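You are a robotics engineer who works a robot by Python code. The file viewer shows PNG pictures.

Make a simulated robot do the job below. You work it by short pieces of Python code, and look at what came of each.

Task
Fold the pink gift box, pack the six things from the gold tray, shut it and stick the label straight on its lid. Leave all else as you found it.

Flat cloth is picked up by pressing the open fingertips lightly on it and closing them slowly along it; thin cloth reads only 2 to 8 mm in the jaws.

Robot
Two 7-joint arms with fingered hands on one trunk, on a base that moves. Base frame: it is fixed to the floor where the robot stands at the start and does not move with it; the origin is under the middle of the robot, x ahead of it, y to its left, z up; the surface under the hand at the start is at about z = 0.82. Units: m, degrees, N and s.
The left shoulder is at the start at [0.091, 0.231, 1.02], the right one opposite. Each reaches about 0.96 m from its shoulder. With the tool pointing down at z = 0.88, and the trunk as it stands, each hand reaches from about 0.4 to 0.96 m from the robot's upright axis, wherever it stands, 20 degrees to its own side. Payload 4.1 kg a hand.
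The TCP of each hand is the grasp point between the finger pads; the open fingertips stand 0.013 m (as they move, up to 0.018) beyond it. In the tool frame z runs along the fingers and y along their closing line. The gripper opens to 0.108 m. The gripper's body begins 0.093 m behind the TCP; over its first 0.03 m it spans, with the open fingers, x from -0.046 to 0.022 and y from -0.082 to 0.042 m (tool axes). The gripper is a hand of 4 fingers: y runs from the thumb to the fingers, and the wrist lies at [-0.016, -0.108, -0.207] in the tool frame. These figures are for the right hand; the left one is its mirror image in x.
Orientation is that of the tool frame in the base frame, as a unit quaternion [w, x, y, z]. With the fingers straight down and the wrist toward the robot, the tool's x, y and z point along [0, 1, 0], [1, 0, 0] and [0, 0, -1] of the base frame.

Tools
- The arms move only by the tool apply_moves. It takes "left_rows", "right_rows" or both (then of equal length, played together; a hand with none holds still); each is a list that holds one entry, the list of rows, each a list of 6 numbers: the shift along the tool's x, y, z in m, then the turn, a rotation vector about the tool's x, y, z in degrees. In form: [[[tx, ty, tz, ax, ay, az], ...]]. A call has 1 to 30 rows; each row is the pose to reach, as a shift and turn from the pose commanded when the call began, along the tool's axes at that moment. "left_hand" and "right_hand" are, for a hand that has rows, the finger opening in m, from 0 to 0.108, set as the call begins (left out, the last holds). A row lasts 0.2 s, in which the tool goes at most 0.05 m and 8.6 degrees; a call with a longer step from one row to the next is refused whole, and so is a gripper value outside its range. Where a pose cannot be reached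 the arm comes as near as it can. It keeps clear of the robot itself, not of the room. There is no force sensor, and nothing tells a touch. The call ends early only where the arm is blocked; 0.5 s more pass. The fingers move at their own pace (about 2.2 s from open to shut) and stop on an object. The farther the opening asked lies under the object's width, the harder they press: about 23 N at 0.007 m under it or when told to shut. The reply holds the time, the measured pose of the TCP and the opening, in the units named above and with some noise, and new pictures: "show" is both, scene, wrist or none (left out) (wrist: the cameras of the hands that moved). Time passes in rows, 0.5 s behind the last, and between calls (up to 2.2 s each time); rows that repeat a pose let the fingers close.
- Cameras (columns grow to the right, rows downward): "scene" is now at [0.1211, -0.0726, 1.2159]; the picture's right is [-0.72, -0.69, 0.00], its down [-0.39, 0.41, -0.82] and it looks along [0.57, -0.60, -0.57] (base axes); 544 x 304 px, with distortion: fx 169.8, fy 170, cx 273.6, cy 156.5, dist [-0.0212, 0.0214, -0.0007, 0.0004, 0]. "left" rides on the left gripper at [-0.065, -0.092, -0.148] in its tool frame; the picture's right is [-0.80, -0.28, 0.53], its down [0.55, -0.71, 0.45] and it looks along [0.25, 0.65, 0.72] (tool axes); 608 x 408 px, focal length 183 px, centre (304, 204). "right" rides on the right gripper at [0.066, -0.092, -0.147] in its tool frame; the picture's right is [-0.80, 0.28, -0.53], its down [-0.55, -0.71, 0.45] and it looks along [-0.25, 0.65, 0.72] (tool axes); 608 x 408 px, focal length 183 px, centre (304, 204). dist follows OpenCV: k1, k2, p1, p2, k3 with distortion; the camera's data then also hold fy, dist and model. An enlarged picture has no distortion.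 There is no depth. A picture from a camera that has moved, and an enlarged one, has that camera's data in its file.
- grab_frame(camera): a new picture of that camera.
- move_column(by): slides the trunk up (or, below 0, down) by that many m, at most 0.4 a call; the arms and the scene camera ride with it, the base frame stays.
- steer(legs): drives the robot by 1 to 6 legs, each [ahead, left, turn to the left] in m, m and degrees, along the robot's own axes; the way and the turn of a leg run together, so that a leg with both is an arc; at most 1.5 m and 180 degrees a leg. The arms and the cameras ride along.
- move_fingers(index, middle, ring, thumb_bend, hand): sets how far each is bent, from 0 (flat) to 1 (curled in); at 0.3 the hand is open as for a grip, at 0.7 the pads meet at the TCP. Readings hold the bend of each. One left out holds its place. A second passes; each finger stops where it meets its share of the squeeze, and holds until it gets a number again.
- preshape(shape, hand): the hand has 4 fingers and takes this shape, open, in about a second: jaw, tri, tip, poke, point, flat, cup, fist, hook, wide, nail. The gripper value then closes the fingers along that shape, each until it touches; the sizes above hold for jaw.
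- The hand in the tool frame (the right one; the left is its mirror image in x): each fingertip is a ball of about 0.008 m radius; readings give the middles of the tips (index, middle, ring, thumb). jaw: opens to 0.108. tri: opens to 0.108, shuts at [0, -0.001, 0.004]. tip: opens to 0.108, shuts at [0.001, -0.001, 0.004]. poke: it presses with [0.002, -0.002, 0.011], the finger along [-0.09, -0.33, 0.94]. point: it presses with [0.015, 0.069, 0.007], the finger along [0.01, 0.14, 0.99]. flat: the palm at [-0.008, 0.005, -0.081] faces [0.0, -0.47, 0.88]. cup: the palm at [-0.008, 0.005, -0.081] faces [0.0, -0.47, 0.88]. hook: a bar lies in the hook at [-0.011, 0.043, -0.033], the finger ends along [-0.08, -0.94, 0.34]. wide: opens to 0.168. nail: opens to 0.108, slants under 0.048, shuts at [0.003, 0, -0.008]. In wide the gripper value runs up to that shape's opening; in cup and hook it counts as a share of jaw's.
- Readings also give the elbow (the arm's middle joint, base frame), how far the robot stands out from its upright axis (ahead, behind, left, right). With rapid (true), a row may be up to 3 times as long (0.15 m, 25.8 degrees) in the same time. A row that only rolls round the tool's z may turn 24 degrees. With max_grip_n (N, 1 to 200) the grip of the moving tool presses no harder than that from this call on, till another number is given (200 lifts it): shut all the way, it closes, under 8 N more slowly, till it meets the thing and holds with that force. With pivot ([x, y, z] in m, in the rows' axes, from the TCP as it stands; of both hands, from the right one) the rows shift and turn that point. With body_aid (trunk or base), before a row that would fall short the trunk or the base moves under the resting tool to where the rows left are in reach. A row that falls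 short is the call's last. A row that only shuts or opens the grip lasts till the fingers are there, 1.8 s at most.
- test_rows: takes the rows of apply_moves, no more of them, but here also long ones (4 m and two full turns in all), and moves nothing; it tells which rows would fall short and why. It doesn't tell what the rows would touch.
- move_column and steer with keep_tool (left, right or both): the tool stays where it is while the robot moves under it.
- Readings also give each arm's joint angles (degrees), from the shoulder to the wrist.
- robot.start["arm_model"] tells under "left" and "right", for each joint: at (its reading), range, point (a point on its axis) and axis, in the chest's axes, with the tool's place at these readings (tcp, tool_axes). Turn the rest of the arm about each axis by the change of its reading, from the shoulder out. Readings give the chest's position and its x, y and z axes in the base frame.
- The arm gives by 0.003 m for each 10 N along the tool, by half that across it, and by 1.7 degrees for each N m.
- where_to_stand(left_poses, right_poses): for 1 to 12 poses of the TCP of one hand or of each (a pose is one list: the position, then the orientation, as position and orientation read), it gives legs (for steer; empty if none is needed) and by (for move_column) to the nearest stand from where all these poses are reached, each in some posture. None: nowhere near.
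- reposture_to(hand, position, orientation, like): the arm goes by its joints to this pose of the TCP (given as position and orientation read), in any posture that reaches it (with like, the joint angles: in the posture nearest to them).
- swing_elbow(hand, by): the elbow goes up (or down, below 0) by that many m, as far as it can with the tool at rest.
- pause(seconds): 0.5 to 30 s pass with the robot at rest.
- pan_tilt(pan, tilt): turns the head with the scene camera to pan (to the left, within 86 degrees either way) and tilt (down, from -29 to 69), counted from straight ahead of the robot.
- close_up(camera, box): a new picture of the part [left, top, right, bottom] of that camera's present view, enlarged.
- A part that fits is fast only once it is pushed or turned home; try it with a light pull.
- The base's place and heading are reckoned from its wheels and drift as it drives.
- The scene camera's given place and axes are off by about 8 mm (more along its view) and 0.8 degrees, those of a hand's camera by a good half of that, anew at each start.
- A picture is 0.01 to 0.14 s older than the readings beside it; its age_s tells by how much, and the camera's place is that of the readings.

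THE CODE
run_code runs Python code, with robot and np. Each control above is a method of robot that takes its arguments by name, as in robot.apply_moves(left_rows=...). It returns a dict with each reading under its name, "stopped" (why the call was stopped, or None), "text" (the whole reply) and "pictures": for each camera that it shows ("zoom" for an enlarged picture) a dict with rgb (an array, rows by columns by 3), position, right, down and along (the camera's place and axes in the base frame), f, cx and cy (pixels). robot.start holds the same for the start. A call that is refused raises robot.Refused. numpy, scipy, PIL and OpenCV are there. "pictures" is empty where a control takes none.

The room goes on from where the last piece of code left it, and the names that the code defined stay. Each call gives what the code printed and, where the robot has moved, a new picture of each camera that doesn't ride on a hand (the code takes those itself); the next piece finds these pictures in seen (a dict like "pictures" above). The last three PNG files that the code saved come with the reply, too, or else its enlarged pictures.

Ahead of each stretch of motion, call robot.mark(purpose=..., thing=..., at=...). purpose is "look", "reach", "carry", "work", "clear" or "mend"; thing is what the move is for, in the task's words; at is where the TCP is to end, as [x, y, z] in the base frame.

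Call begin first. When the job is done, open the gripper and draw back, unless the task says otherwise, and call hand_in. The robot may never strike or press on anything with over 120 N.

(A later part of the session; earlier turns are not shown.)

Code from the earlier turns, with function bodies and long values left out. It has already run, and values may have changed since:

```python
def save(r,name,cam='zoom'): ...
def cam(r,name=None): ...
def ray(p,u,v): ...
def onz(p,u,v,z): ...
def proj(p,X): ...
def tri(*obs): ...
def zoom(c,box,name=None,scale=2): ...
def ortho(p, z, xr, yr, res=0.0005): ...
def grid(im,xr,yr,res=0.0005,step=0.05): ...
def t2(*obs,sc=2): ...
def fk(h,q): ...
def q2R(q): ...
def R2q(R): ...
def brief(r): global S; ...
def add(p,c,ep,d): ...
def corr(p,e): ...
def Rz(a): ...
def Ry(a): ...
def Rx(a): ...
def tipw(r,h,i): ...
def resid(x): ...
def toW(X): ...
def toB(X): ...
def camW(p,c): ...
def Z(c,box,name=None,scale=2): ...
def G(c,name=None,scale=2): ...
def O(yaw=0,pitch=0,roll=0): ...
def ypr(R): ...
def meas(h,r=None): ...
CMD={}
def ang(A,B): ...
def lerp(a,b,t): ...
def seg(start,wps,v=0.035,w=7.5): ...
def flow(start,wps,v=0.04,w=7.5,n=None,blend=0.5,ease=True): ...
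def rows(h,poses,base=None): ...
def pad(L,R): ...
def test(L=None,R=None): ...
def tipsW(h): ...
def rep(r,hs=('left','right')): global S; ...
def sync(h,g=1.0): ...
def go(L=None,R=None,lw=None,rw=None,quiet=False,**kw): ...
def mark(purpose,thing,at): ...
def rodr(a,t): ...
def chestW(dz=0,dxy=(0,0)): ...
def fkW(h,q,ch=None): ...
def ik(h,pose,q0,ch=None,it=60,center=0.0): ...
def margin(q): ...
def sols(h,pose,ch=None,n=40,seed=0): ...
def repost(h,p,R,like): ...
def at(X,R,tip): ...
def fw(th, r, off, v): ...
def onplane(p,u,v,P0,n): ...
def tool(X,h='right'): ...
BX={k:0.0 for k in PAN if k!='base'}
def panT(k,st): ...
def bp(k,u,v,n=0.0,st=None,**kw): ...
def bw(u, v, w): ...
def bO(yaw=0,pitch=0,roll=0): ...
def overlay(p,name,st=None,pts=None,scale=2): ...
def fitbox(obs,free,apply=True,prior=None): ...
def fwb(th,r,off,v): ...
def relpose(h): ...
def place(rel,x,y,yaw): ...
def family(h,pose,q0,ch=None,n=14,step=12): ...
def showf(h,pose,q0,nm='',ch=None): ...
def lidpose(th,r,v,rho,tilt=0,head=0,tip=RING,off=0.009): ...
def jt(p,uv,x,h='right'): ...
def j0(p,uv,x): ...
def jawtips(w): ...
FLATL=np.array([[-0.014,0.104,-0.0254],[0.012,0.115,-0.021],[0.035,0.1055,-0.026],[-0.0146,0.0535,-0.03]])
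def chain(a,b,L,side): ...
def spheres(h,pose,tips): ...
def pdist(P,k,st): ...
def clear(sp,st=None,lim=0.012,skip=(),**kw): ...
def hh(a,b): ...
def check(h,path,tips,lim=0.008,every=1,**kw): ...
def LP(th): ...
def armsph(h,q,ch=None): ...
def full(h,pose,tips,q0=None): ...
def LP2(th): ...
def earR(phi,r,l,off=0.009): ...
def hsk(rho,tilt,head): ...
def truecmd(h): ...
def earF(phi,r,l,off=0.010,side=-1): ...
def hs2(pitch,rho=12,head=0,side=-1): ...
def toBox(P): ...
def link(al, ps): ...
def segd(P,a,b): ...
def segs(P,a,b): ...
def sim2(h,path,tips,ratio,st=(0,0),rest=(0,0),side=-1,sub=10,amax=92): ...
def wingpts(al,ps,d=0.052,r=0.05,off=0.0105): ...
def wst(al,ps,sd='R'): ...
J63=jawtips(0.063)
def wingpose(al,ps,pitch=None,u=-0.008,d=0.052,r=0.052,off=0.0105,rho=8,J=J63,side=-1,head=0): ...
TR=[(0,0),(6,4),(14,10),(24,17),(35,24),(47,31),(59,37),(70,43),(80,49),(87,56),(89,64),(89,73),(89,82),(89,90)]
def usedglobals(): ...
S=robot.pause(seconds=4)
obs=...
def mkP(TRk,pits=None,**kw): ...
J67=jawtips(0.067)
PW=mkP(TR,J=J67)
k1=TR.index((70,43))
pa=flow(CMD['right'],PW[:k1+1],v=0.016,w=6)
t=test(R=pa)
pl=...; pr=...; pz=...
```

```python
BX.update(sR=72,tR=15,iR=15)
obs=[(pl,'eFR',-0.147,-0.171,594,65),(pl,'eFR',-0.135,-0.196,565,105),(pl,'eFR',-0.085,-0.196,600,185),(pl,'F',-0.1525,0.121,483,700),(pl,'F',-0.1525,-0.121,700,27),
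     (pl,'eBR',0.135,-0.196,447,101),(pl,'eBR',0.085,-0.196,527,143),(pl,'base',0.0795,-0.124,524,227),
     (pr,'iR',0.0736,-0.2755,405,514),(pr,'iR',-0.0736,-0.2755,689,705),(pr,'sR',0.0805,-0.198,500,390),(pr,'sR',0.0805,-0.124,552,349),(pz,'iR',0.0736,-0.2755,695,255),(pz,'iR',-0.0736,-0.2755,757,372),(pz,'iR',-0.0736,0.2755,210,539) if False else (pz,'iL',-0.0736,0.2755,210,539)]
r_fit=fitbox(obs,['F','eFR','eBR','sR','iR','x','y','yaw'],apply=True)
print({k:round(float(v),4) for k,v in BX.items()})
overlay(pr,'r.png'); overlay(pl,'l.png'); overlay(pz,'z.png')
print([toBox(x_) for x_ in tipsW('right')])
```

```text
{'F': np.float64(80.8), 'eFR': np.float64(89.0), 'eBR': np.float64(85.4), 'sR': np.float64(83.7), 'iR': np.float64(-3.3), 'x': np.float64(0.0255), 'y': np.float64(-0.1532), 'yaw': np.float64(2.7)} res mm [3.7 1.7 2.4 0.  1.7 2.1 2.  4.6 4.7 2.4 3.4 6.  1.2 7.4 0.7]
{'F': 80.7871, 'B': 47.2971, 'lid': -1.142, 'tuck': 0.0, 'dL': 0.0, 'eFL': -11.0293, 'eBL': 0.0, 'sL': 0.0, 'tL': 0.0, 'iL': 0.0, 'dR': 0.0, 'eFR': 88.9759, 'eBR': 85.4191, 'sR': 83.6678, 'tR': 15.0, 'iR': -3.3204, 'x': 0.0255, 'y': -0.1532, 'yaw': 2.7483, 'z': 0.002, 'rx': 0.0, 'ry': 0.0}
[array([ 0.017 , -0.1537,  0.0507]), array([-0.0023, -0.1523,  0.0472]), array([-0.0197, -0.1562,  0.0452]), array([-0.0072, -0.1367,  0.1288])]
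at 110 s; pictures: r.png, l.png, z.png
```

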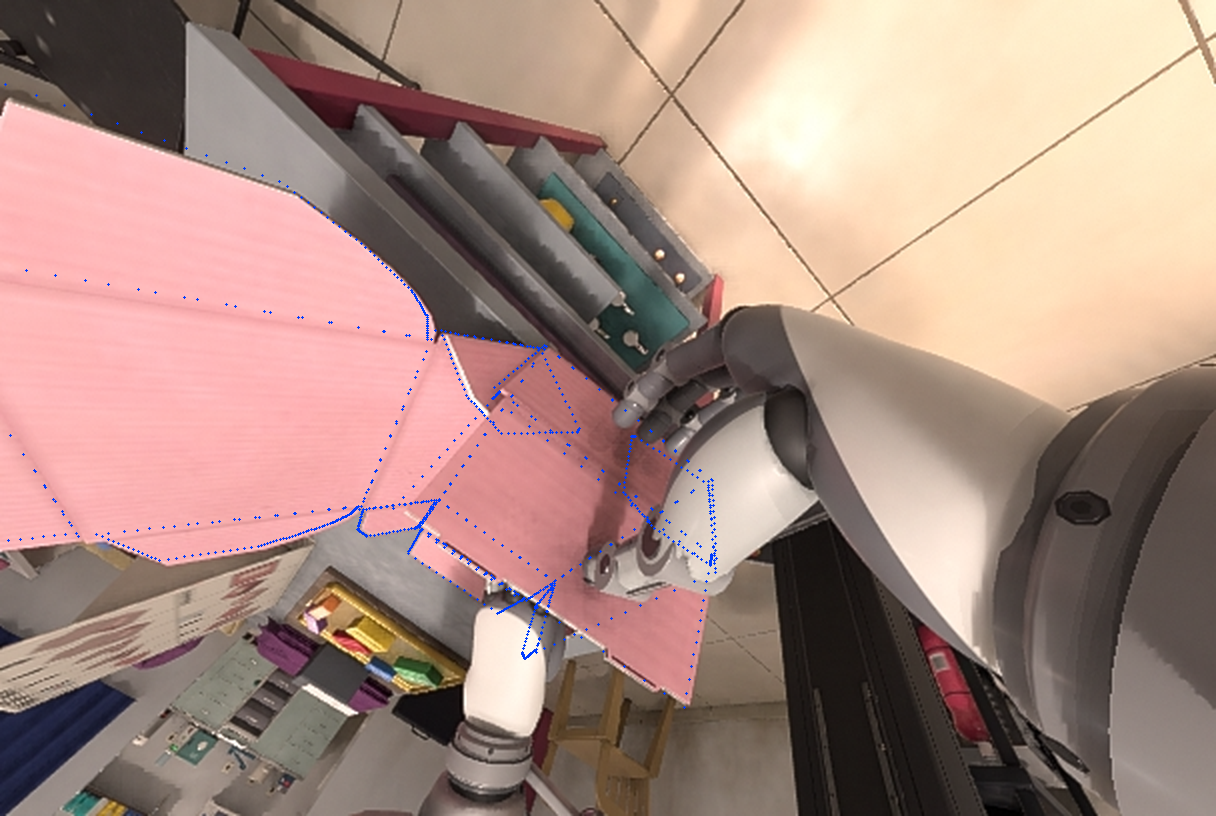

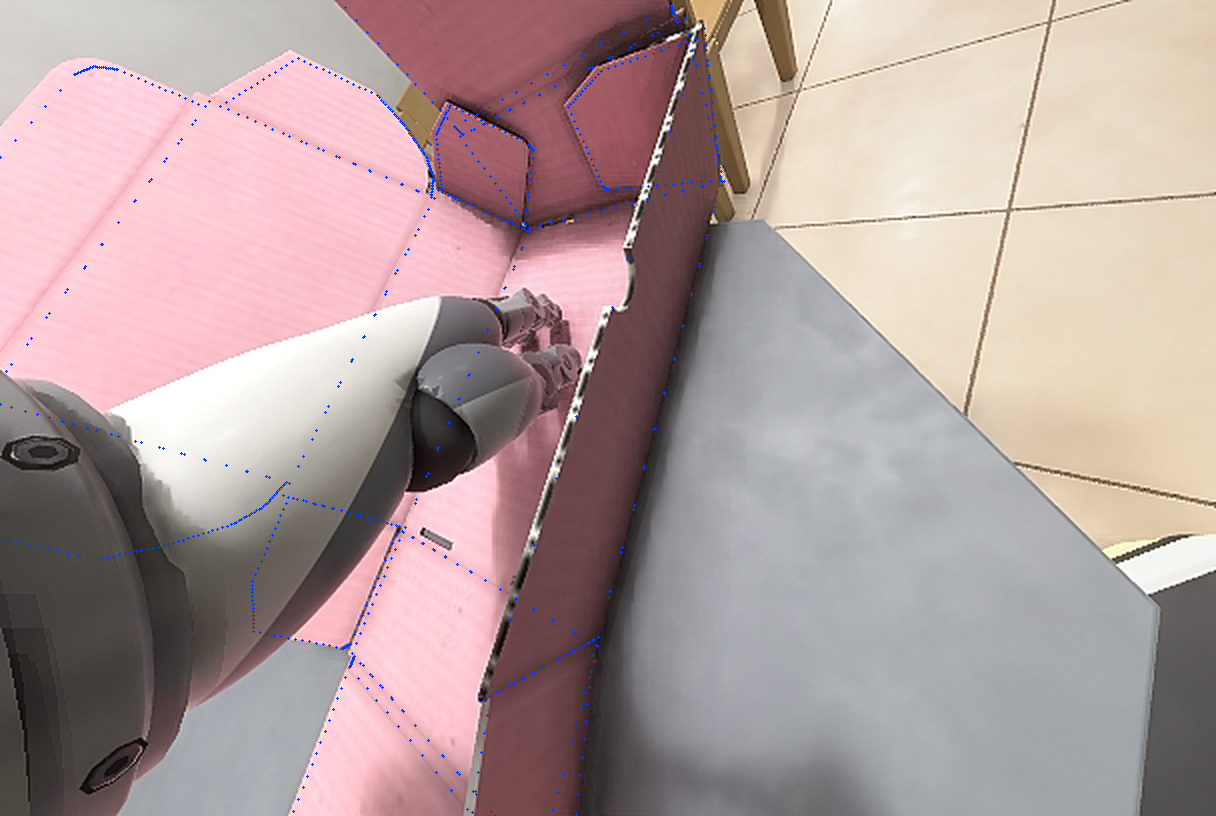

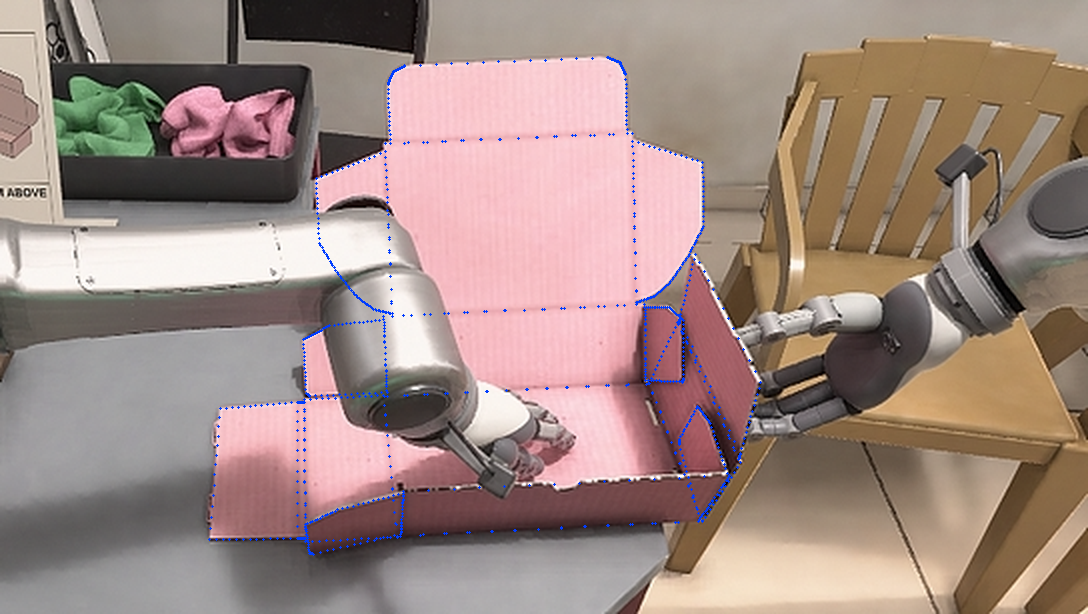

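```python
BX.update(x=0.0253,y=-0.1528,yaw=2.6)
PW=mkP(TR,J=J67,u=-0.004)
pa=flow(CMD['right'],PW[k1+1:-1]+[wingpose(89,87,J=J67,u=-0.004)],v=0.008,w=4.5)
print(len(pa))
t=test(R=pa)
if 'short' not in t['text']:
    mark('work','right inner wall of the pink gift box',pa[-1][0])
    go(R=pa)
    pz=Z('scene',[235,70,385,190],'z.png'); pr=G('right','r.png'); pl=G('left','l.png')
```

```text
12
every row is in reach
right fingertips at the last pose, as now bent (base frame): [[0.548, -0.877, 0.871], [0.529, -0.875, 0.869], [0.511, -0.875, 0.868], [0.537, -0.806, 0.914]]
t 113.3 stopped None chest z 1.1919
  l [-0.039  -0.0964  0.0004] [-45.  -7.  -0.] err mm [ 3.  -1.8  6.1] deg 3.0 w 0.0 flat [0.0, 0.0, 0.0, 0.3]
     tips [[-0.014, 0.1039, -0.0254], [0.0114, 0.1149, -0.021], [0.0353, 0.1054, -0.0258], [-0.0146, 0.0535, -0.03]] q [73.7, 27.7, -79.0, 87.0, -119.2, 54.5, -144.5] elb [-0.15  0.29  0.3 ]
  r [ 0.0346 -0.2598  0.0768] [-87.2 -32.3   8.1] err mm [ 1.9 -1.1  1.4] deg 0.4 w 0.0658 jaw [0.46, 0.45, 0.45, 0.47]
     tips [[0.0093, 0.0408, 0.003], [-0.0103, 0.0414, 0.0045], [-0.0278, 0.0418, 0.0005], [-0.0046, -0.0424, 0.0021]] q [54.5, 56.7, -47.4, 89.7, -112.8, 91.6, -54.0] elb [-0.25 -0.51  0.29]
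at 114 s; pictures: scene, z.png, r.png, l.png
```

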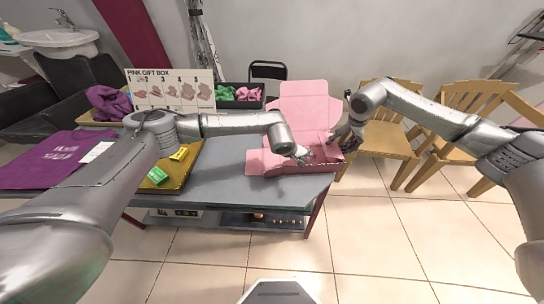

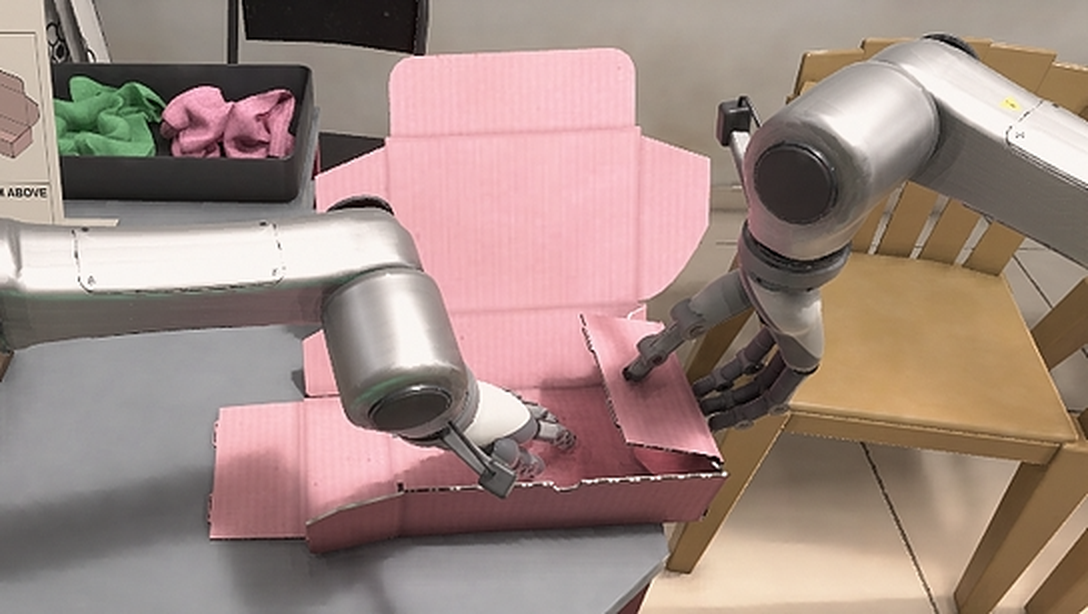

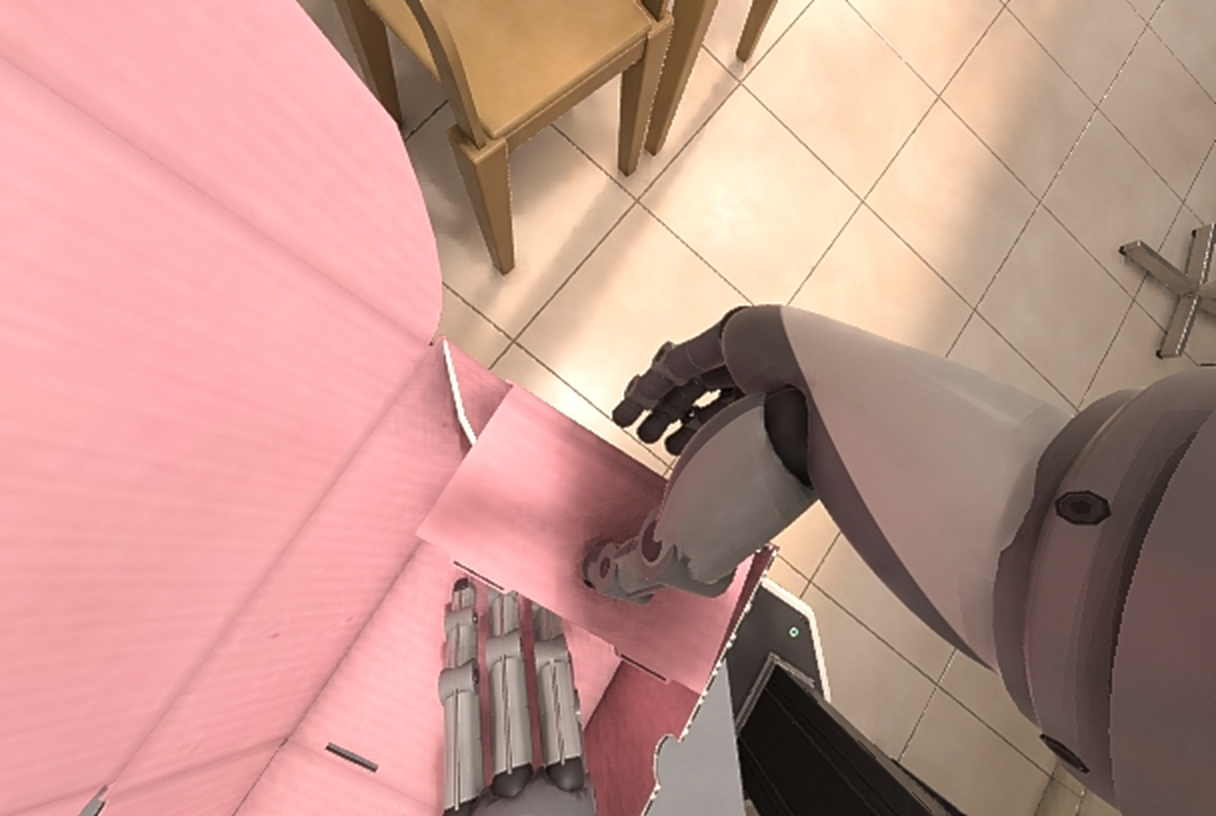

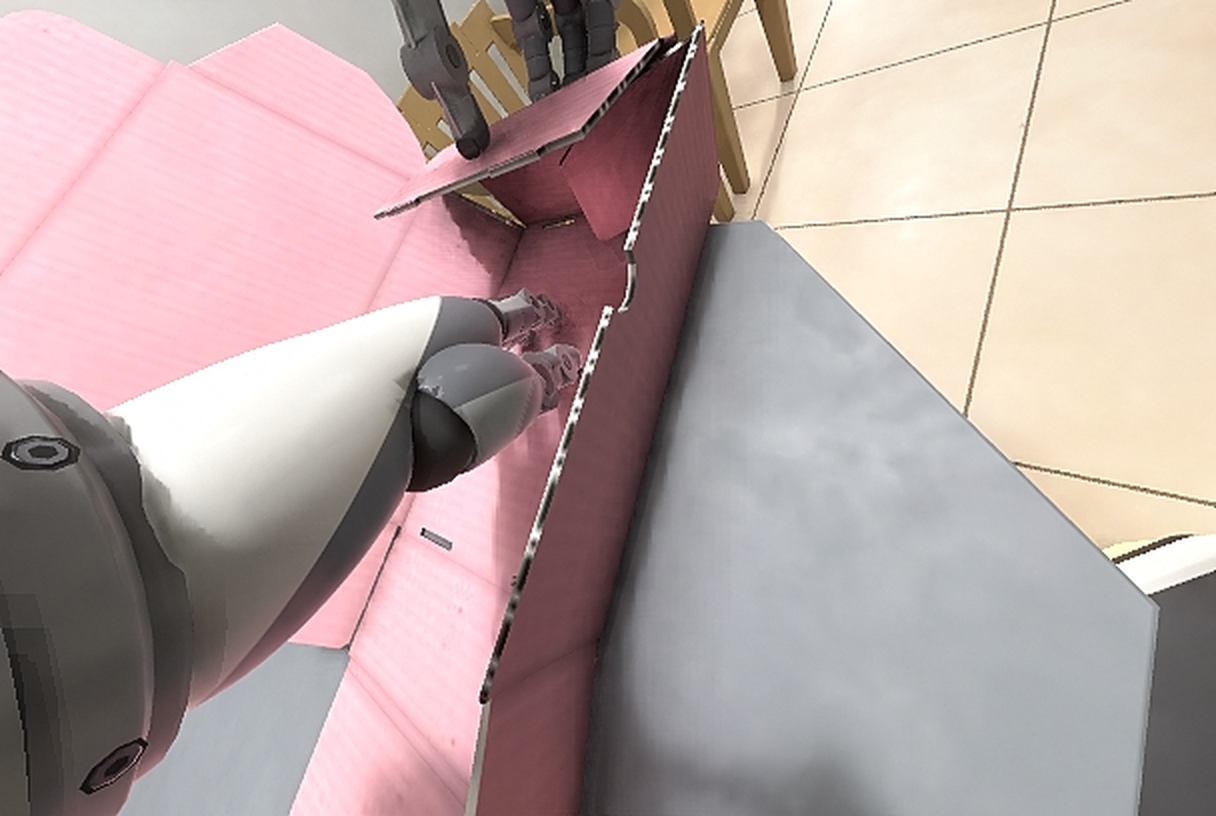

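```python
BX.update(sR=100,tR=30,iR=30,eFR=105,eBR=120,B=52)
obs=[(pl,'eFR',-0.135,-0.196,559,165),(pl,'eFR',-0.085,-0.196,600,238),(pl,'F',-0.1525,0.121,484,701),(pl,'F',-0.1525,-0.121,701,25),
     (pl,'base',0.0795,-0.124,524,227),(pl,'iR',0.0736,-0.2755,376,217),(pl,'iR',-0.0736,-0.2755,582,137),(pl,'dR',0.2796,-0.177,278,24),(pl,'lid',0.308,-0.113,175,63),
     (pr,'iR',0.0736,-0.2755,417,533),(pr,'iR',-0.0736,-0.2755,699,693),(pr,'sR',0.0805,-0.198,513,382),(pr,'B',0.153,-0.121,441,337),(pr,'eBR',0.147,-0.171,463,413),
     (pz,'iR',0.0736,-0.2755,582,315),(pz,'iR',-0.0736,-0.2755,627,443),(pz,'iL',-0.0736,0.2755,210,539),(pz,'sR',-0.0805,-0.198,722,461),(pz,'sR',0.0805,-0.198,662,323),(pz,'dR',0.2796,-0.177,709,158),(pz,'lid',0.308,0.113,386,137)]
r_fit=fitbox(obs,['F','B','eFR','eBR','sR','tR','iR','x','y','yaw'],apply=True)
print({k:round(float(v),4) for k,v in BX.items()})
overlay(pr,'r.png'); overlay(pl,'l.png'); overlay(pz,'z.png')
print([toBox(x_) for x_ in tipsW('right')])
```

```text
{'F': np.float64(82.1), 'B': np.float64(54.0), 'eFR': np.float64(119.6), 'eBR': np.float64(122.1), 'sR': np.float64(93.5), 'tR': np.float64(67.5), 'iR': np.float64(4.2), 'x': np.float64(0.0242), 'y': np.float64(-0.152), 'yaw': np.float64(2.9)} res mm [0.9 0.2 0.9 1.5 4.8 0.5 1.1 1.2 0.9 3.1 0.6 5.1 1.9 0.7 0.6 0.9 2.4 2.1 0.4 2.2 1.9]
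{'F': 82.1045, 'B': 54.0433, 'lid': -1.142, 'tuck': 0.0, 'dL': 0.0, 'eFL': -11.0293, 'eBL': 0.0, 'sL': 0.0, 'tL': 0.0, 'iL': 0.0, 'dR': 0.0, 'eFR': 119.5557, 'eBR': 122.1308, 'sR': 93.5498, 'tR': 67.5499, 'iR': 4.2298, 'x': 0.0242, 'y': -0.152, 'yaw': 2.9219, 'z': 0.002, 'rx': 0.0, 'ry': 0.0}
[array([ 0.0175, -0.1412,  0.054 ]), array([-0.0016, -0.1408,  0.0497]), array([-0.0194, -0.1433,  0.0503]), array([-0.0025, -0.0713,  0.0968])]
at 114 s; pictures: r.png, l.png, z.png
```

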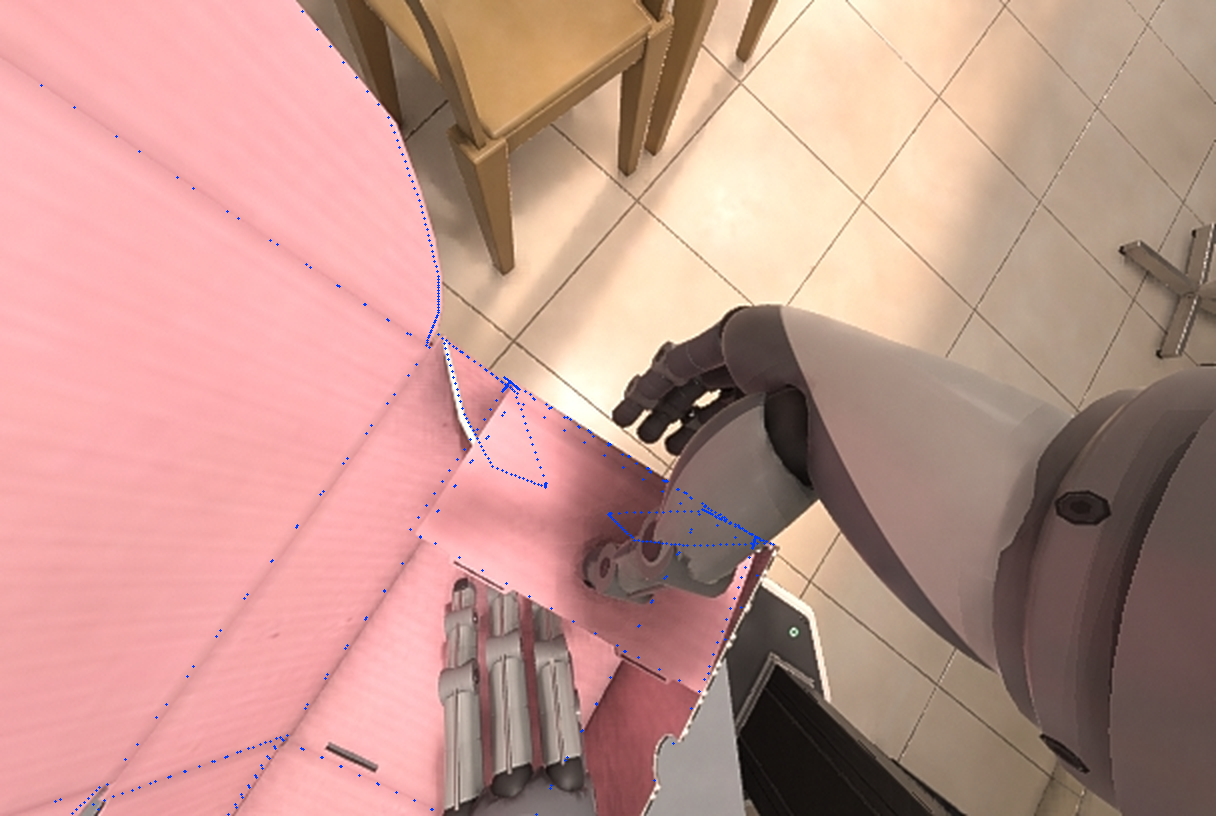

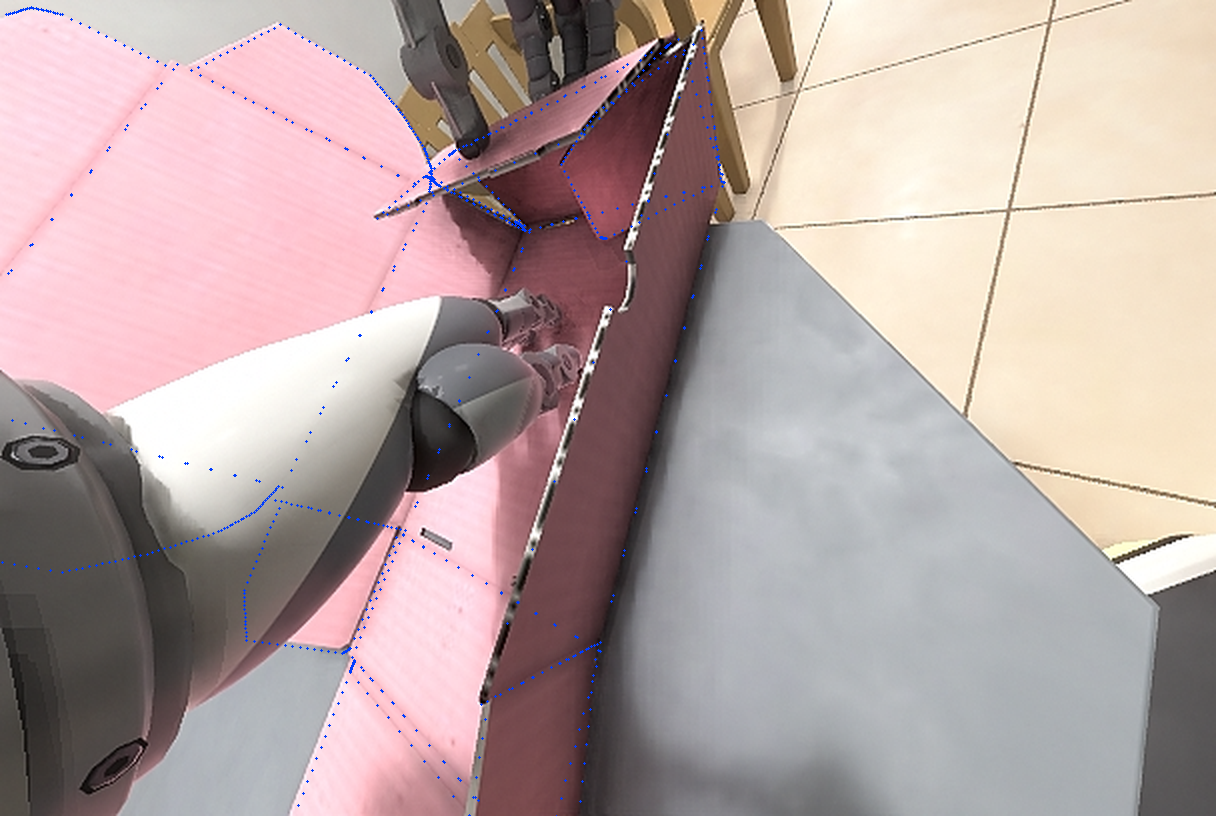

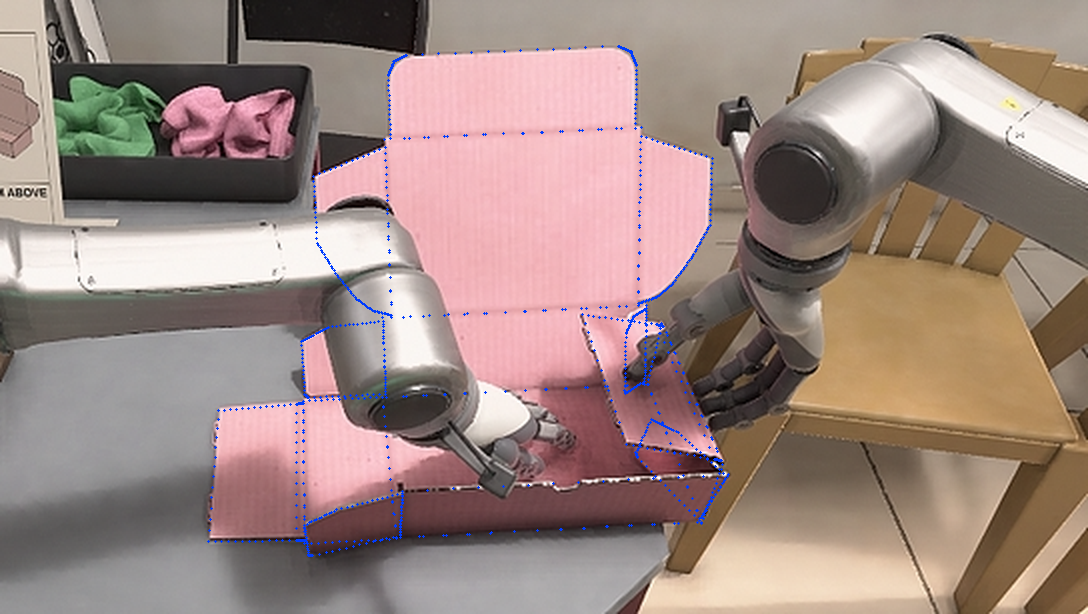

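```python
def Rb(): return Rz(BX['yaw'])
def bpinch(th,r,v,tau,yoff=-0.004,extra=0.0):
    # left hand pinch on the back wall, fingers behind
    t_=np.radians(th); d_=np.array([np.cos(t_),0,np.sin(t_)]); n_=np.array([np.sin(t_),0,-np.cos(t_)])
    te=np.radians(th+extra); de=np.array([np.cos(te),0,np.sin(te)]); ne=np.array([np.sin(te),0,-np.cos(te)])
    ta=np.radians(tau); z_=np.array([0,-1.,0])*np.cos(ta)-de*np.sin(ta); x_=np.cross(ne,z_)
    Rm=Rb()@np.column_stack([x_,ne,z_])
    c=np.array([0.0795,v,0.001])+r*d_
    return (bw(*c)-Rm@np.array([0,yoff,0.003]),Rm)
def mir(J): J=J.copy(); J[:,0]*=-1; return J
qL=np.array(S['left_joint angles'])
print(bw(0,0,0), Rz(10))
for tau in (20,30,40):
  for v_,r_p in ((0.108,0.052),(0.112,0.055)):
    print('tau',tau,v_,r_p)
    for th in (54,72,89):
        P=bpinch(th,r_p,v_,tau)
        sp,q,err=full('left',P,mir(jawtips(0.004)),qL)
        print('  ',th,np.round(q),round(err,4),clear(sp,lim=0.012,B=th,skip=('B',)), 'minz',min(s_[0][2]-s_[1] for s_ in sp) if False else '')
```

```text
[ 0.0242 -0.152   0.    ] [[ 0.9848 -0.1736  0.    ]
 [ 0.1736  0.9848  0.    ]
 [ 0.      0.      1.    ]]
tau 20 0.108 0.052
   54 [  52.   30.  -54.   56.  -72.   38. -129.] 0.0002 lid~i8(out)10 eBL~t2(in)4 table~r5 2 minz 
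   72 [  46.   33.  -53.   66.  -78.   24. -137.] 0.0 lid~i8(out)10 eBL~r8(out)4 minz 
   89 [  40.   32.  -50.   72.  -74.   12. -159.] 0.0 lid~i8(out)10 eBL~r8(out)4 minz 
tau 20 0.112 0.055
   54 [  52.   30.  -54.   56.  -72.   39. -130.] 0.0003 lid~i8(out)8 dL~i8(out)10 eBL~t3(in)2 table~r5 5 minz 
   72 [  47.   33.  -53.   67.  -77.   24. -138.] 0.0 lid~i8(out)8 dL~i8(out)10 eBL~t3(in)2 minz 
   89 [  40.   32.  -51.   73.  -73.   12. -159.] 0.0 lid~i8(out)8 dL~i8(out)10 eBL~t3(in)2 minz 
tau 30 0.108 0.052
   54 [  57.   29.  -57.   52.  -75.   46. -130.] 0.0 lid~i8(out)11 eBL~t2(in)4 table~r6 7 minz 
   72 [  53.   34.  -57.   67.  -88.   30. -128.] 0.0 lid~i8(out)11 eBL~r8(out)4 minz 
   89 [  49.   37.  -56.   76. -105.   17. -123.] 0.0 lid~i8(out)11 eBL~r8(out)4 minz 
tau 30 0.112 0.055
   54 [  57.   30.  -57.   52.  -75.   46. -130.] 0.0 lid~i8(out)9 dL~i8(out)11 eBL~t3(in)2 table~r6 10 minz 
   72 [  53.   35.  -57.   67.  -87.   30. -128.] 0.0 lid~i8(out)9 dL~i8(out)11 eBL~t3(in)2 minz 
   89 [  49.   38.  -56.   76. -104.   17. -123.] 0.0 lid~i8(out)9 dL~i8(out)11 eBL~t3(in)2 minz 
tau 40 0.108 0.052
   54 [  63.   28.  -60.   47.  -78.   53. -132.] 0.0 lid~t2(in)10 dL~palm(out)2 eBL~t2(in)4 table~r8 11 minz 
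   72 [  58.   35.  -59.   66.  -95.   38. -123.] 0.0 lid~t2(in)11 dL~palm(out)2 eBL~r8(out)4 minz 
   89 [  53.   38.  -56.   80. -120.   29. -110.] 0.0 lid~t2(in)11 dL~palm(out)2 eBL~r8(out)4 minz 
tau 40 0.112 0.055
   54 [  63.   28.  -60.   47.  -77.   53. -133.] 0.0 lid~i8(out)10 dL~palm(out)4 eBL~t3(in)2 minz 
   72 [  58.   35.  -59.   66.  -94.   38. -124.] 0.0 lid~i8(out)9 dL~palm(out)4 eBL~t3(in)2 minz 
   89 [  53.   38.  -56.   80. -120.   29. -110.] 0.0 lid~i8(out)9 dL~palm(out)4 eBL~t3(in)2 minz
at 114 s; pictures: none, as the robot has not moved
```

```python
for tau,v_,r_p in ((32,0.102,0.058),(35,0.102,0.058),(32,0.098,0.06),(35,0.104,0.06)):
    print('tau',tau,v_,r_p)
    for th,w_,yo in ((54,0.024,-0.001),(54,0.004,-0.003),(89,0.004,-0.003)):
        P=bpinch(th,r_p,v_,tau,yoff=yo)
        sp,q,err=full('left',P,mir(jawtips(w_)),qL)
        print('  ',th,w_,np.round(q),round(err,4),clear(sp,lim=0.014,B=th), [np.round(toBox(P[0]+P[1]@t_),3).tolist() for t_ in mir(jawtips(w_))] if th==89 else '')
print(ypr(bpinch(54,0.058,0.102,33)[1]),ypr(bpinch(89,0.058,0.102,33)[1]))
print(FLATL)
from scipy.spatial.transform import Rotation as Rot
print(np.degrees(np.linalg.norm(Rot.from_matrix(CMD['left'][1].T@bpinch(54,0.058,0.102,33)[1]).as_rotvec())))
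```

```text
tau 32 0.102 0.058
   54 0.024 [  59.   29.  -58.   51.  -76.   47. -129.] 0.0 B~t3(in)10 lid~i8(out)13 dL~palm(out)8 eBL~r8(out)11 table~r7 9 
   54 0.004 [  59.   28.  -58.   50.  -76.   47. -130.] 0.0 B~t3(in)-2 lid~i8(out)6 dL~palm(out)8 eBL~r8(out)3 table~r7 14 
   89 0.004 [  50.   37.  -55.   78. -112.   21. -117.] 0.0 B~t3(in)-2 lid~i8(out)6 dL~palm(out)8 eBL~r8(out)3 [[0.093, 0.096, 0.066], [0.093, 0.106, 0.05], [0.093, 0.119, 0.037], [0.074, 0.102, 0.06]]
tau 35 0.102 0.058
   54 0.024 [  61.   28.  -59.   49.  -77.   50. -130.] 0.0 B~t3(in)10 lid~i8(out)13 dL~palm(out)3 eBL~r8(out)11 table~r7 11 
   54 0.004 [  61.   28.  -59.   49.  -77.   50. -131.] 0.0 B~t3(in)-2 lid~i8(out)6 dL~palm(out)3 eBL~r8(out)3 
   89 0.004 [  51.   37.  -55.   79. -116.   24. -113.] 0.0 B~t3(in)-2 lid~i8(out)6 dL~palm(out)3 eBL~r8(out)3 [[0.093, 0.096, 0.065], [0.093, 0.107, 0.05], [0.093, 0.121, 0.038], [0.074, 0.102, 0.06]]
tau 32 0.098 0.06
   54 0.024 [  60.   28.  -58.   50.  -76.   47. -129.] 0.0 B~t3(in)10 lid~i8(out)12 dL~palm(out)4 eBL~r8(out)12 table~r7 11 
   54 0.004 [  60.   28.  -58.   50.  -76.   47. -130.] 0.0 B~t3(in)-2 lid~i8(out)5 dL~palm(out)4 eBL~r8(out)4 
   89 0.004 [  50.   37.  -55.   78. -113.   21. -116.] 0.0 B~t3(in)-2 lid~i8(out)5 dL~palm(out)4 eBL~r8(out)4 [[0.093, 0.092, 0.068], [0.093, 0.102, 0.052], [0.093, 0.115, 0.039], [0.074, 0.098, 0.062]]
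tau 35 0.104 0.06
   54 0.024 [  61.   28.  -59.   49.  -77.   50. -130.] 0.0 B~t3(in)10 lid~i8(out)12 dL~palm(out)3 eBL~r8(out)11 table~r7 12 
   54 0.004 [  61.   28.  -59.   49.  -77.   50. -131.] 0.0 B~t3(in)-2 lid~i8(out)5 dL~palm(out)3 eBL~r8(out)3 
   89 0.004 [  51.   38.  -55.   79. -116.   24. -113.] 0.0 B~t3(in)-2 lid~i8(out)5 dL~palm(out)3 eBL~r8(out)3 [[0.093, 0.098, 0.067], [0.093, 0.109, 0.052], [0.093, 0.123, 0.04], [0.074, 0.104, 0.062]]
[ 45.1 -53.1 -42.7] [  4.5  -1.8 -57. ]
[[-0.014   0.104  -0.0254]
 [ 0.012   0.115  -0.021 ]
 [ 0.035   0.1055 -0.026 ]
 [-0.0146  0.0535 -0.03  ]]
90.05236025668539
at 114 s; pictures: none, as the robot has not moved
```

```python
from scipy.spatial.transform import Slerp
def rmix(Ra,Rb_,f): return Slerp([0,1],Rot.from_matrix([Ra,Rb_]))(f).as_matrix()
def back(P,d): return (P[0]-P[1][:,2]*d,P[1])
PIN=bpinch(BX['B'],0.058,0.104,31,yoff=-0.002)
c0=CMD['left']
w1=(c0[0]+np.array([-0.002,0.035,0.06]),c0[1])
w2=(bw(0.03,0.205,0.135),rmix(c0[1],PIN[1],0.55))
pa=flow(c0,[w1,w2],v=0.035,w=7.5)
print(len(pa)); check('left',pa,FLATL,lim=0.012)
sp,q,err=full('left',w2,mir(jawtips(0.108)),qL); print('open',clear(sp,lim=0.03),np.round(q))
w3=(back(PIN,0.125)[0],PIN[1])
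pb=flow(w2,[w3,back(PIN,0.06),PIN],v=0.02,w=6)
print(len(pb))
for i,P in enumerate(pb):
    w_=max(0.028,0.108-0.01*(i+1))
    sp,q,err=full('left',P,mir(jawtips(w_)),q); print(i,round(w_,3),np.round(toBox(P[0]),3),np.round(q),round(err,4),clear(sp,lim=0.015))
t=test(L=pa+pb)
```

```text
10
   l 0 base~m8(in)1 F~tb2(in)11 table~m8 3
open  [  67.   50.  -64.   79.  -80.   56. -145.]
14
0 0.098 [0.04  0.206 0.132] [  66.   49.  -64.   76.  -79.   56. -145.] 0.0003 
1 0.088 [0.057 0.207 0.127] [  65.   48.  -63.   72.  -76.   56. -144.] 0.0 
2 0.078 [0.075 0.208 0.122] [  64.   46.  -62.   68.  -74.   55. -144.] 0.0 
3 0.068 [0.092 0.209 0.118] [  63.   45.  -61.   63.  -72.   55. -143.] 0.0 
4 0.058 [0.11  0.211 0.113] [  63.   43.  -60.   59.  -69.   55. -142.] 0.0 
5 0.048 [0.127 0.212 0.108] [  62.   41.  -60.   54.  -67.   55. -141.] 0.0 
6 0.038 [0.143 0.208 0.1  ] [  62.   38.  -59.   50.  -65.   54. -140.] 0.0 
7 0.028 [0.146 0.192 0.09 ] [  61.   37.  -59.   49.  -65.   52. -138.] 0.0003 
8 0.028 [0.14  0.176 0.082] [  61.   35.  -60.   49.  -66.   51. -136.] 0.0 
9 0.028 [0.135 0.159 0.074] [  61.   34.  -61.   50.  -67.   49. -135.] 0.0 dL~i8(out)14 eBL~r8(out)14
10 0.028 [0.129 0.142 0.065] [  61.   33.  -61.   51.  -68.   47. -133.] 0.0 dL~t3(in)13 eBL~t3(in)13
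11 0.028 [0.123 0.126 0.057] [  60.   32.  -62.   51.  -69.   46. -132.] 0.0 B~t3(in)11 lid~t3(in)14 dL~t3(in)13 eBL~t3(in)11
12 0.028 [0.118 0.112 0.051] [  60.   31.  -63.   52.  -70.   44. -131.] 0.0002 B~t3(in)11 lid~i8(out)15 dL~palm(out)15 eBL~t3(in)13 table~r7 10
13 0.028 [0.116 0.107 0.048] [  60.   30.  -63.   52.  -70.   44. -130.] 0.0 B~t3(in)11 dL~palm(out)12 eBL~r8(out)14 table~r7 8
every row is in reach
left fingertips at the last pose, as now bent (base frame): [[0.774, -0.638, 0.827], [0.77, -0.629, 0.802], [0.754, -0.611, 0.793], [0.736, -0.631, 0.859]]
at 114 s; pictures: scene
```

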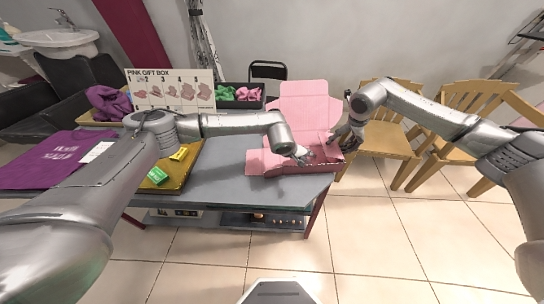

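```python
mark('reach','back wall of the pink gift box',w2[0])
go(L=pa)
S=robot.preshape(shape='jaw',hand='left'); rep(S)
pz=Z('scene',[235,70,385,190],'z.png'); pr=G('right','r.png'); pl=G('left','l.png')
overlay(pr,'r.png'); overlay(pl,'l.png'); overlay(pz,'z.png')
```

```text
t 116.2 stopped None chest z 1.1919
  l [0.0438 0.0556 0.1359] [ -3.8 -22.2 -32.1] err mm [0.1 1.3 0.9] deg 0.2 w 0.0 flat [0.0, 0.01, 0.0, 0.3]
     tips [[-0.014, 0.1039, -0.0254], [0.0105, 0.1105, -0.0171], [0.0353, 0.1054, -0.0258], [-0.0146, 0.0535, -0.03]] q [66.4, 49.5, -62.5, 78.9, -81.6, 57.3, -144.6] elb [-0.21  0.43  0.32]
  r [ 0.0348 -0.2597  0.0778] [-87.2 -32.3   8.1] err mm [ 2.1 -1.   2.4] deg 0.4 w 0.0667 jaw [0.46, 0.45, 0.45, 0.45]
     tips [[0.0093, 0.0408, 0.003], [-0.0103, 0.0414, 0.0045], [-0.0278, 0.0418, 0.0005], [-0.0038, -0.0405, 0.0026]] q [54.5, 56.8, -47.4, 89.9, -112.7, 91.7, -54.0] elb [-0.25 -0.52  0.29]
t 117.2 stopped None chest z 1.1919
  l [0.0437 0.0555 0.1359] [ -3.8 -22.2 -32. ] err mm [0.  1.2 0.9] deg 0.3 w 0.1046 jaw [0.29, 0.29, 0.28, 0.28]
     tips [[-0.0086, 0.0633, 0.0027], [0.0103, 0.0631, 0.0039], [0.0282, 0.0643, -0.001], [0.0067, -0.0578, 0.0039]] q [66.4, 49.5, -62.6, 78.9, -81.6, 57.3, -144.6] elb [-0.21  0.43  0.32]
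  r [ 0.0348 -0.2596  0.0778] [-87.2 -32.3   8.1] err mm [ 2.1 -0.9  2.4] deg 0.4 w 0.0666 jaw [0.46, 0.45, 0.45, 0.45]
     tips [[0.0093, 0.0408, 0.003], [-0.0103, 0.0414, 0.0045], [-0.0278, 0.0418, 0.0005], [-0.0038, -0.0405, 0.0026]] q [54.5, 56.8, -47.4, 89.9, -112.7, 91.7, -54.0] elb [-0.25 -0.52  0.29]
at 117 s; pictures: scene, r.png, l.png, z.png
```

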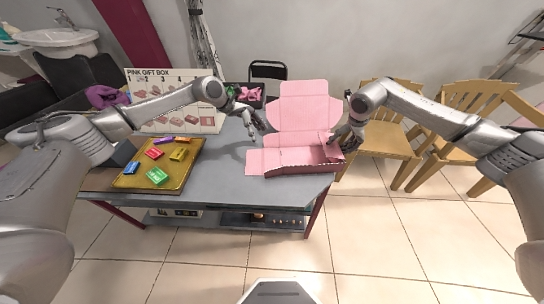

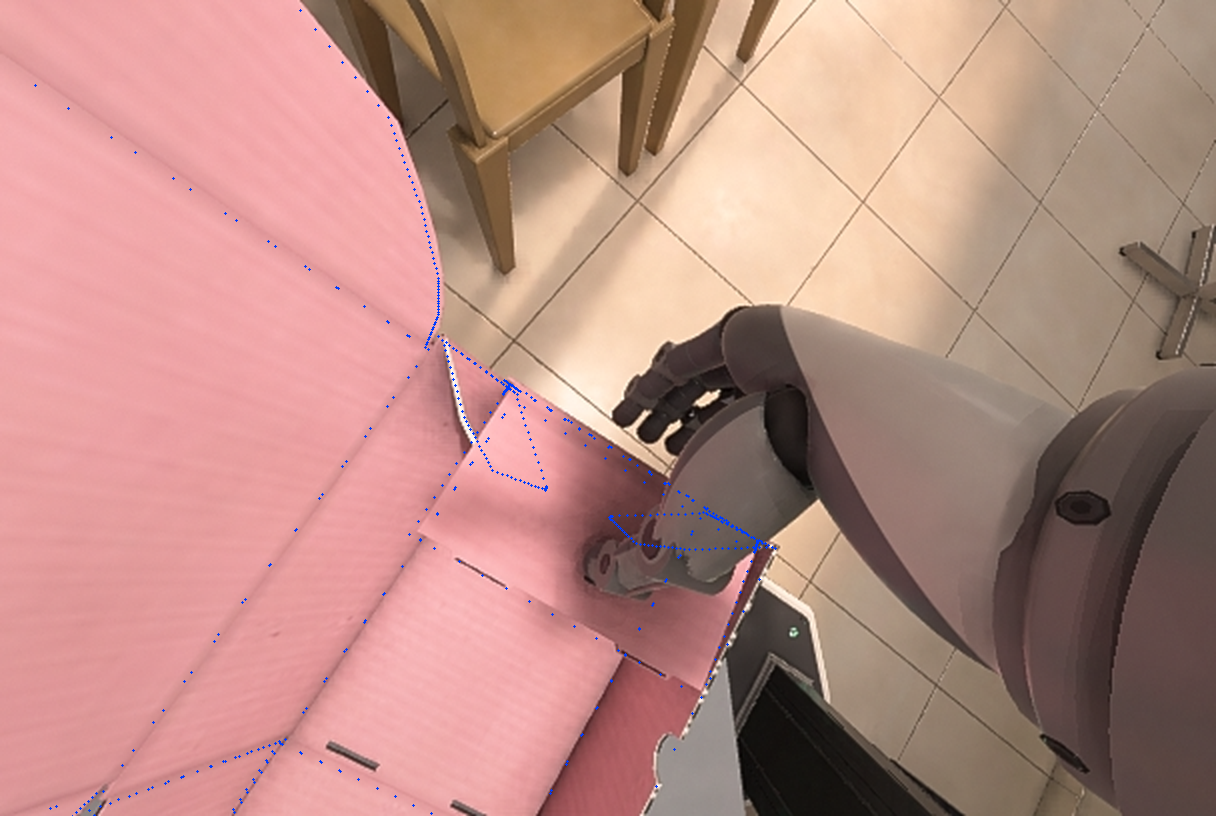

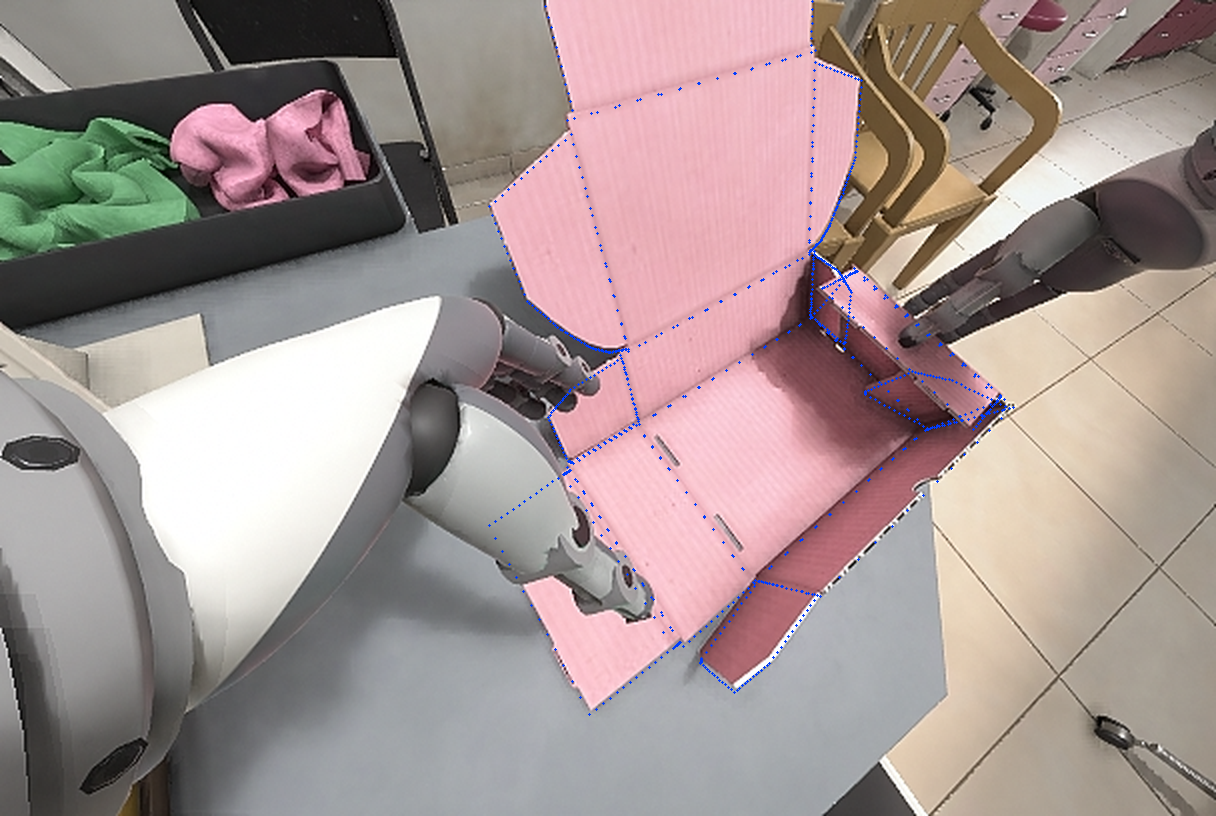

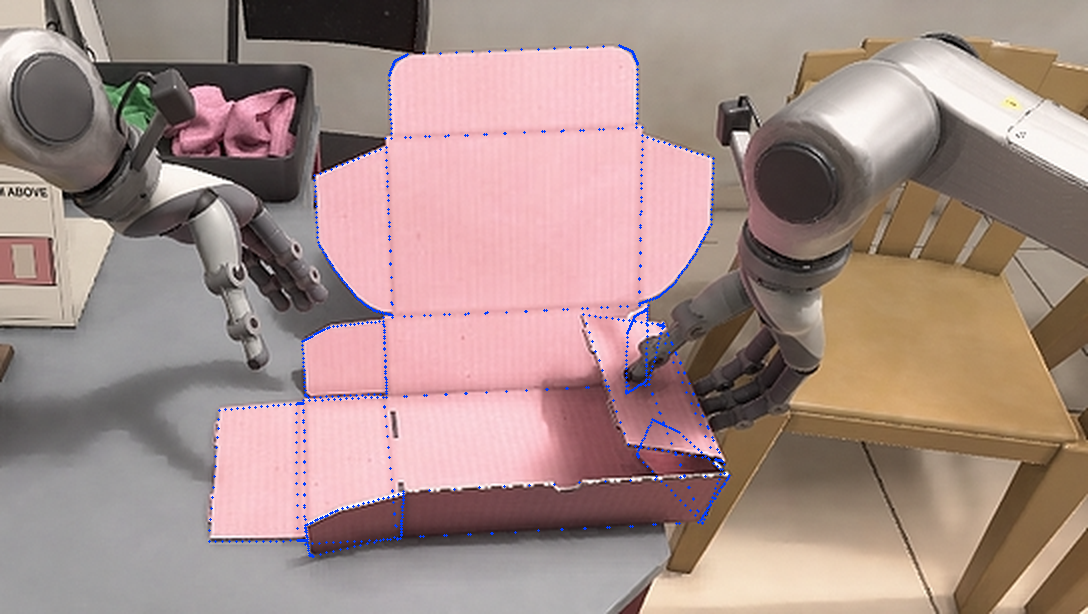

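```python
mark('reach','back wall of the pink gift box',PIN[0])
go(L=pb,lw=0.028)
pz=Z('scene',[235,70,385,190],'z.png'); pl=G('left','l.png')
overlay(pl,'l.png'); 
print([toBox(x_) for x_ in tipsW('left')])
```

```text
t 120.5 stopped None chest z 1.1919
  l [ 0.136  -0.039   0.0482] [ 46.9 -54.5 -44.1] err mm [1.3 0.6 0.2] deg 0.3 w 0.0301 jaw [0.6, 0.6, 0.59, 0.59]
     tips [[-0.0093, 0.0225, 0.0044], [0.0106, 0.0215, 0.0041], [0.028, 0.023, 0.0004], [0.0007, -0.0219, 0.0026]] q [59.7, 29.5, -60.8, 51.3, -72.6, 44.9, -130.2] elb [-0.19  0.33  0.23]
  r [ 0.0349 -0.2599  0.0773] [-87.2 -32.3   8.1] err mm [ 2.2 -1.2  1.9] deg 0.4 w 0.0661 jaw [0.46, 0.45, 0.45, 0.45]
     tips [[0.0093, 0.0408, 0.003], [-0.0103, 0.0414, 0.0045], [-0.0278, 0.0418, 0.0005], [-0.0038, -0.0405, 0.0026]] q [54.5, 56.8, -47.4, 89.9, -112.8, 91.7, -53.9] elb [-0.25 -0.52  0.29]
[array([0.139 , 0.0985, 0.0397]), array([0.1284, 0.109 , 0.0265]), array([0.122 , 0.1212, 0.0151]), array([0.0986, 0.1053, 0.0594])]
at 120 s; pictures: scene, z.png, l.png
```

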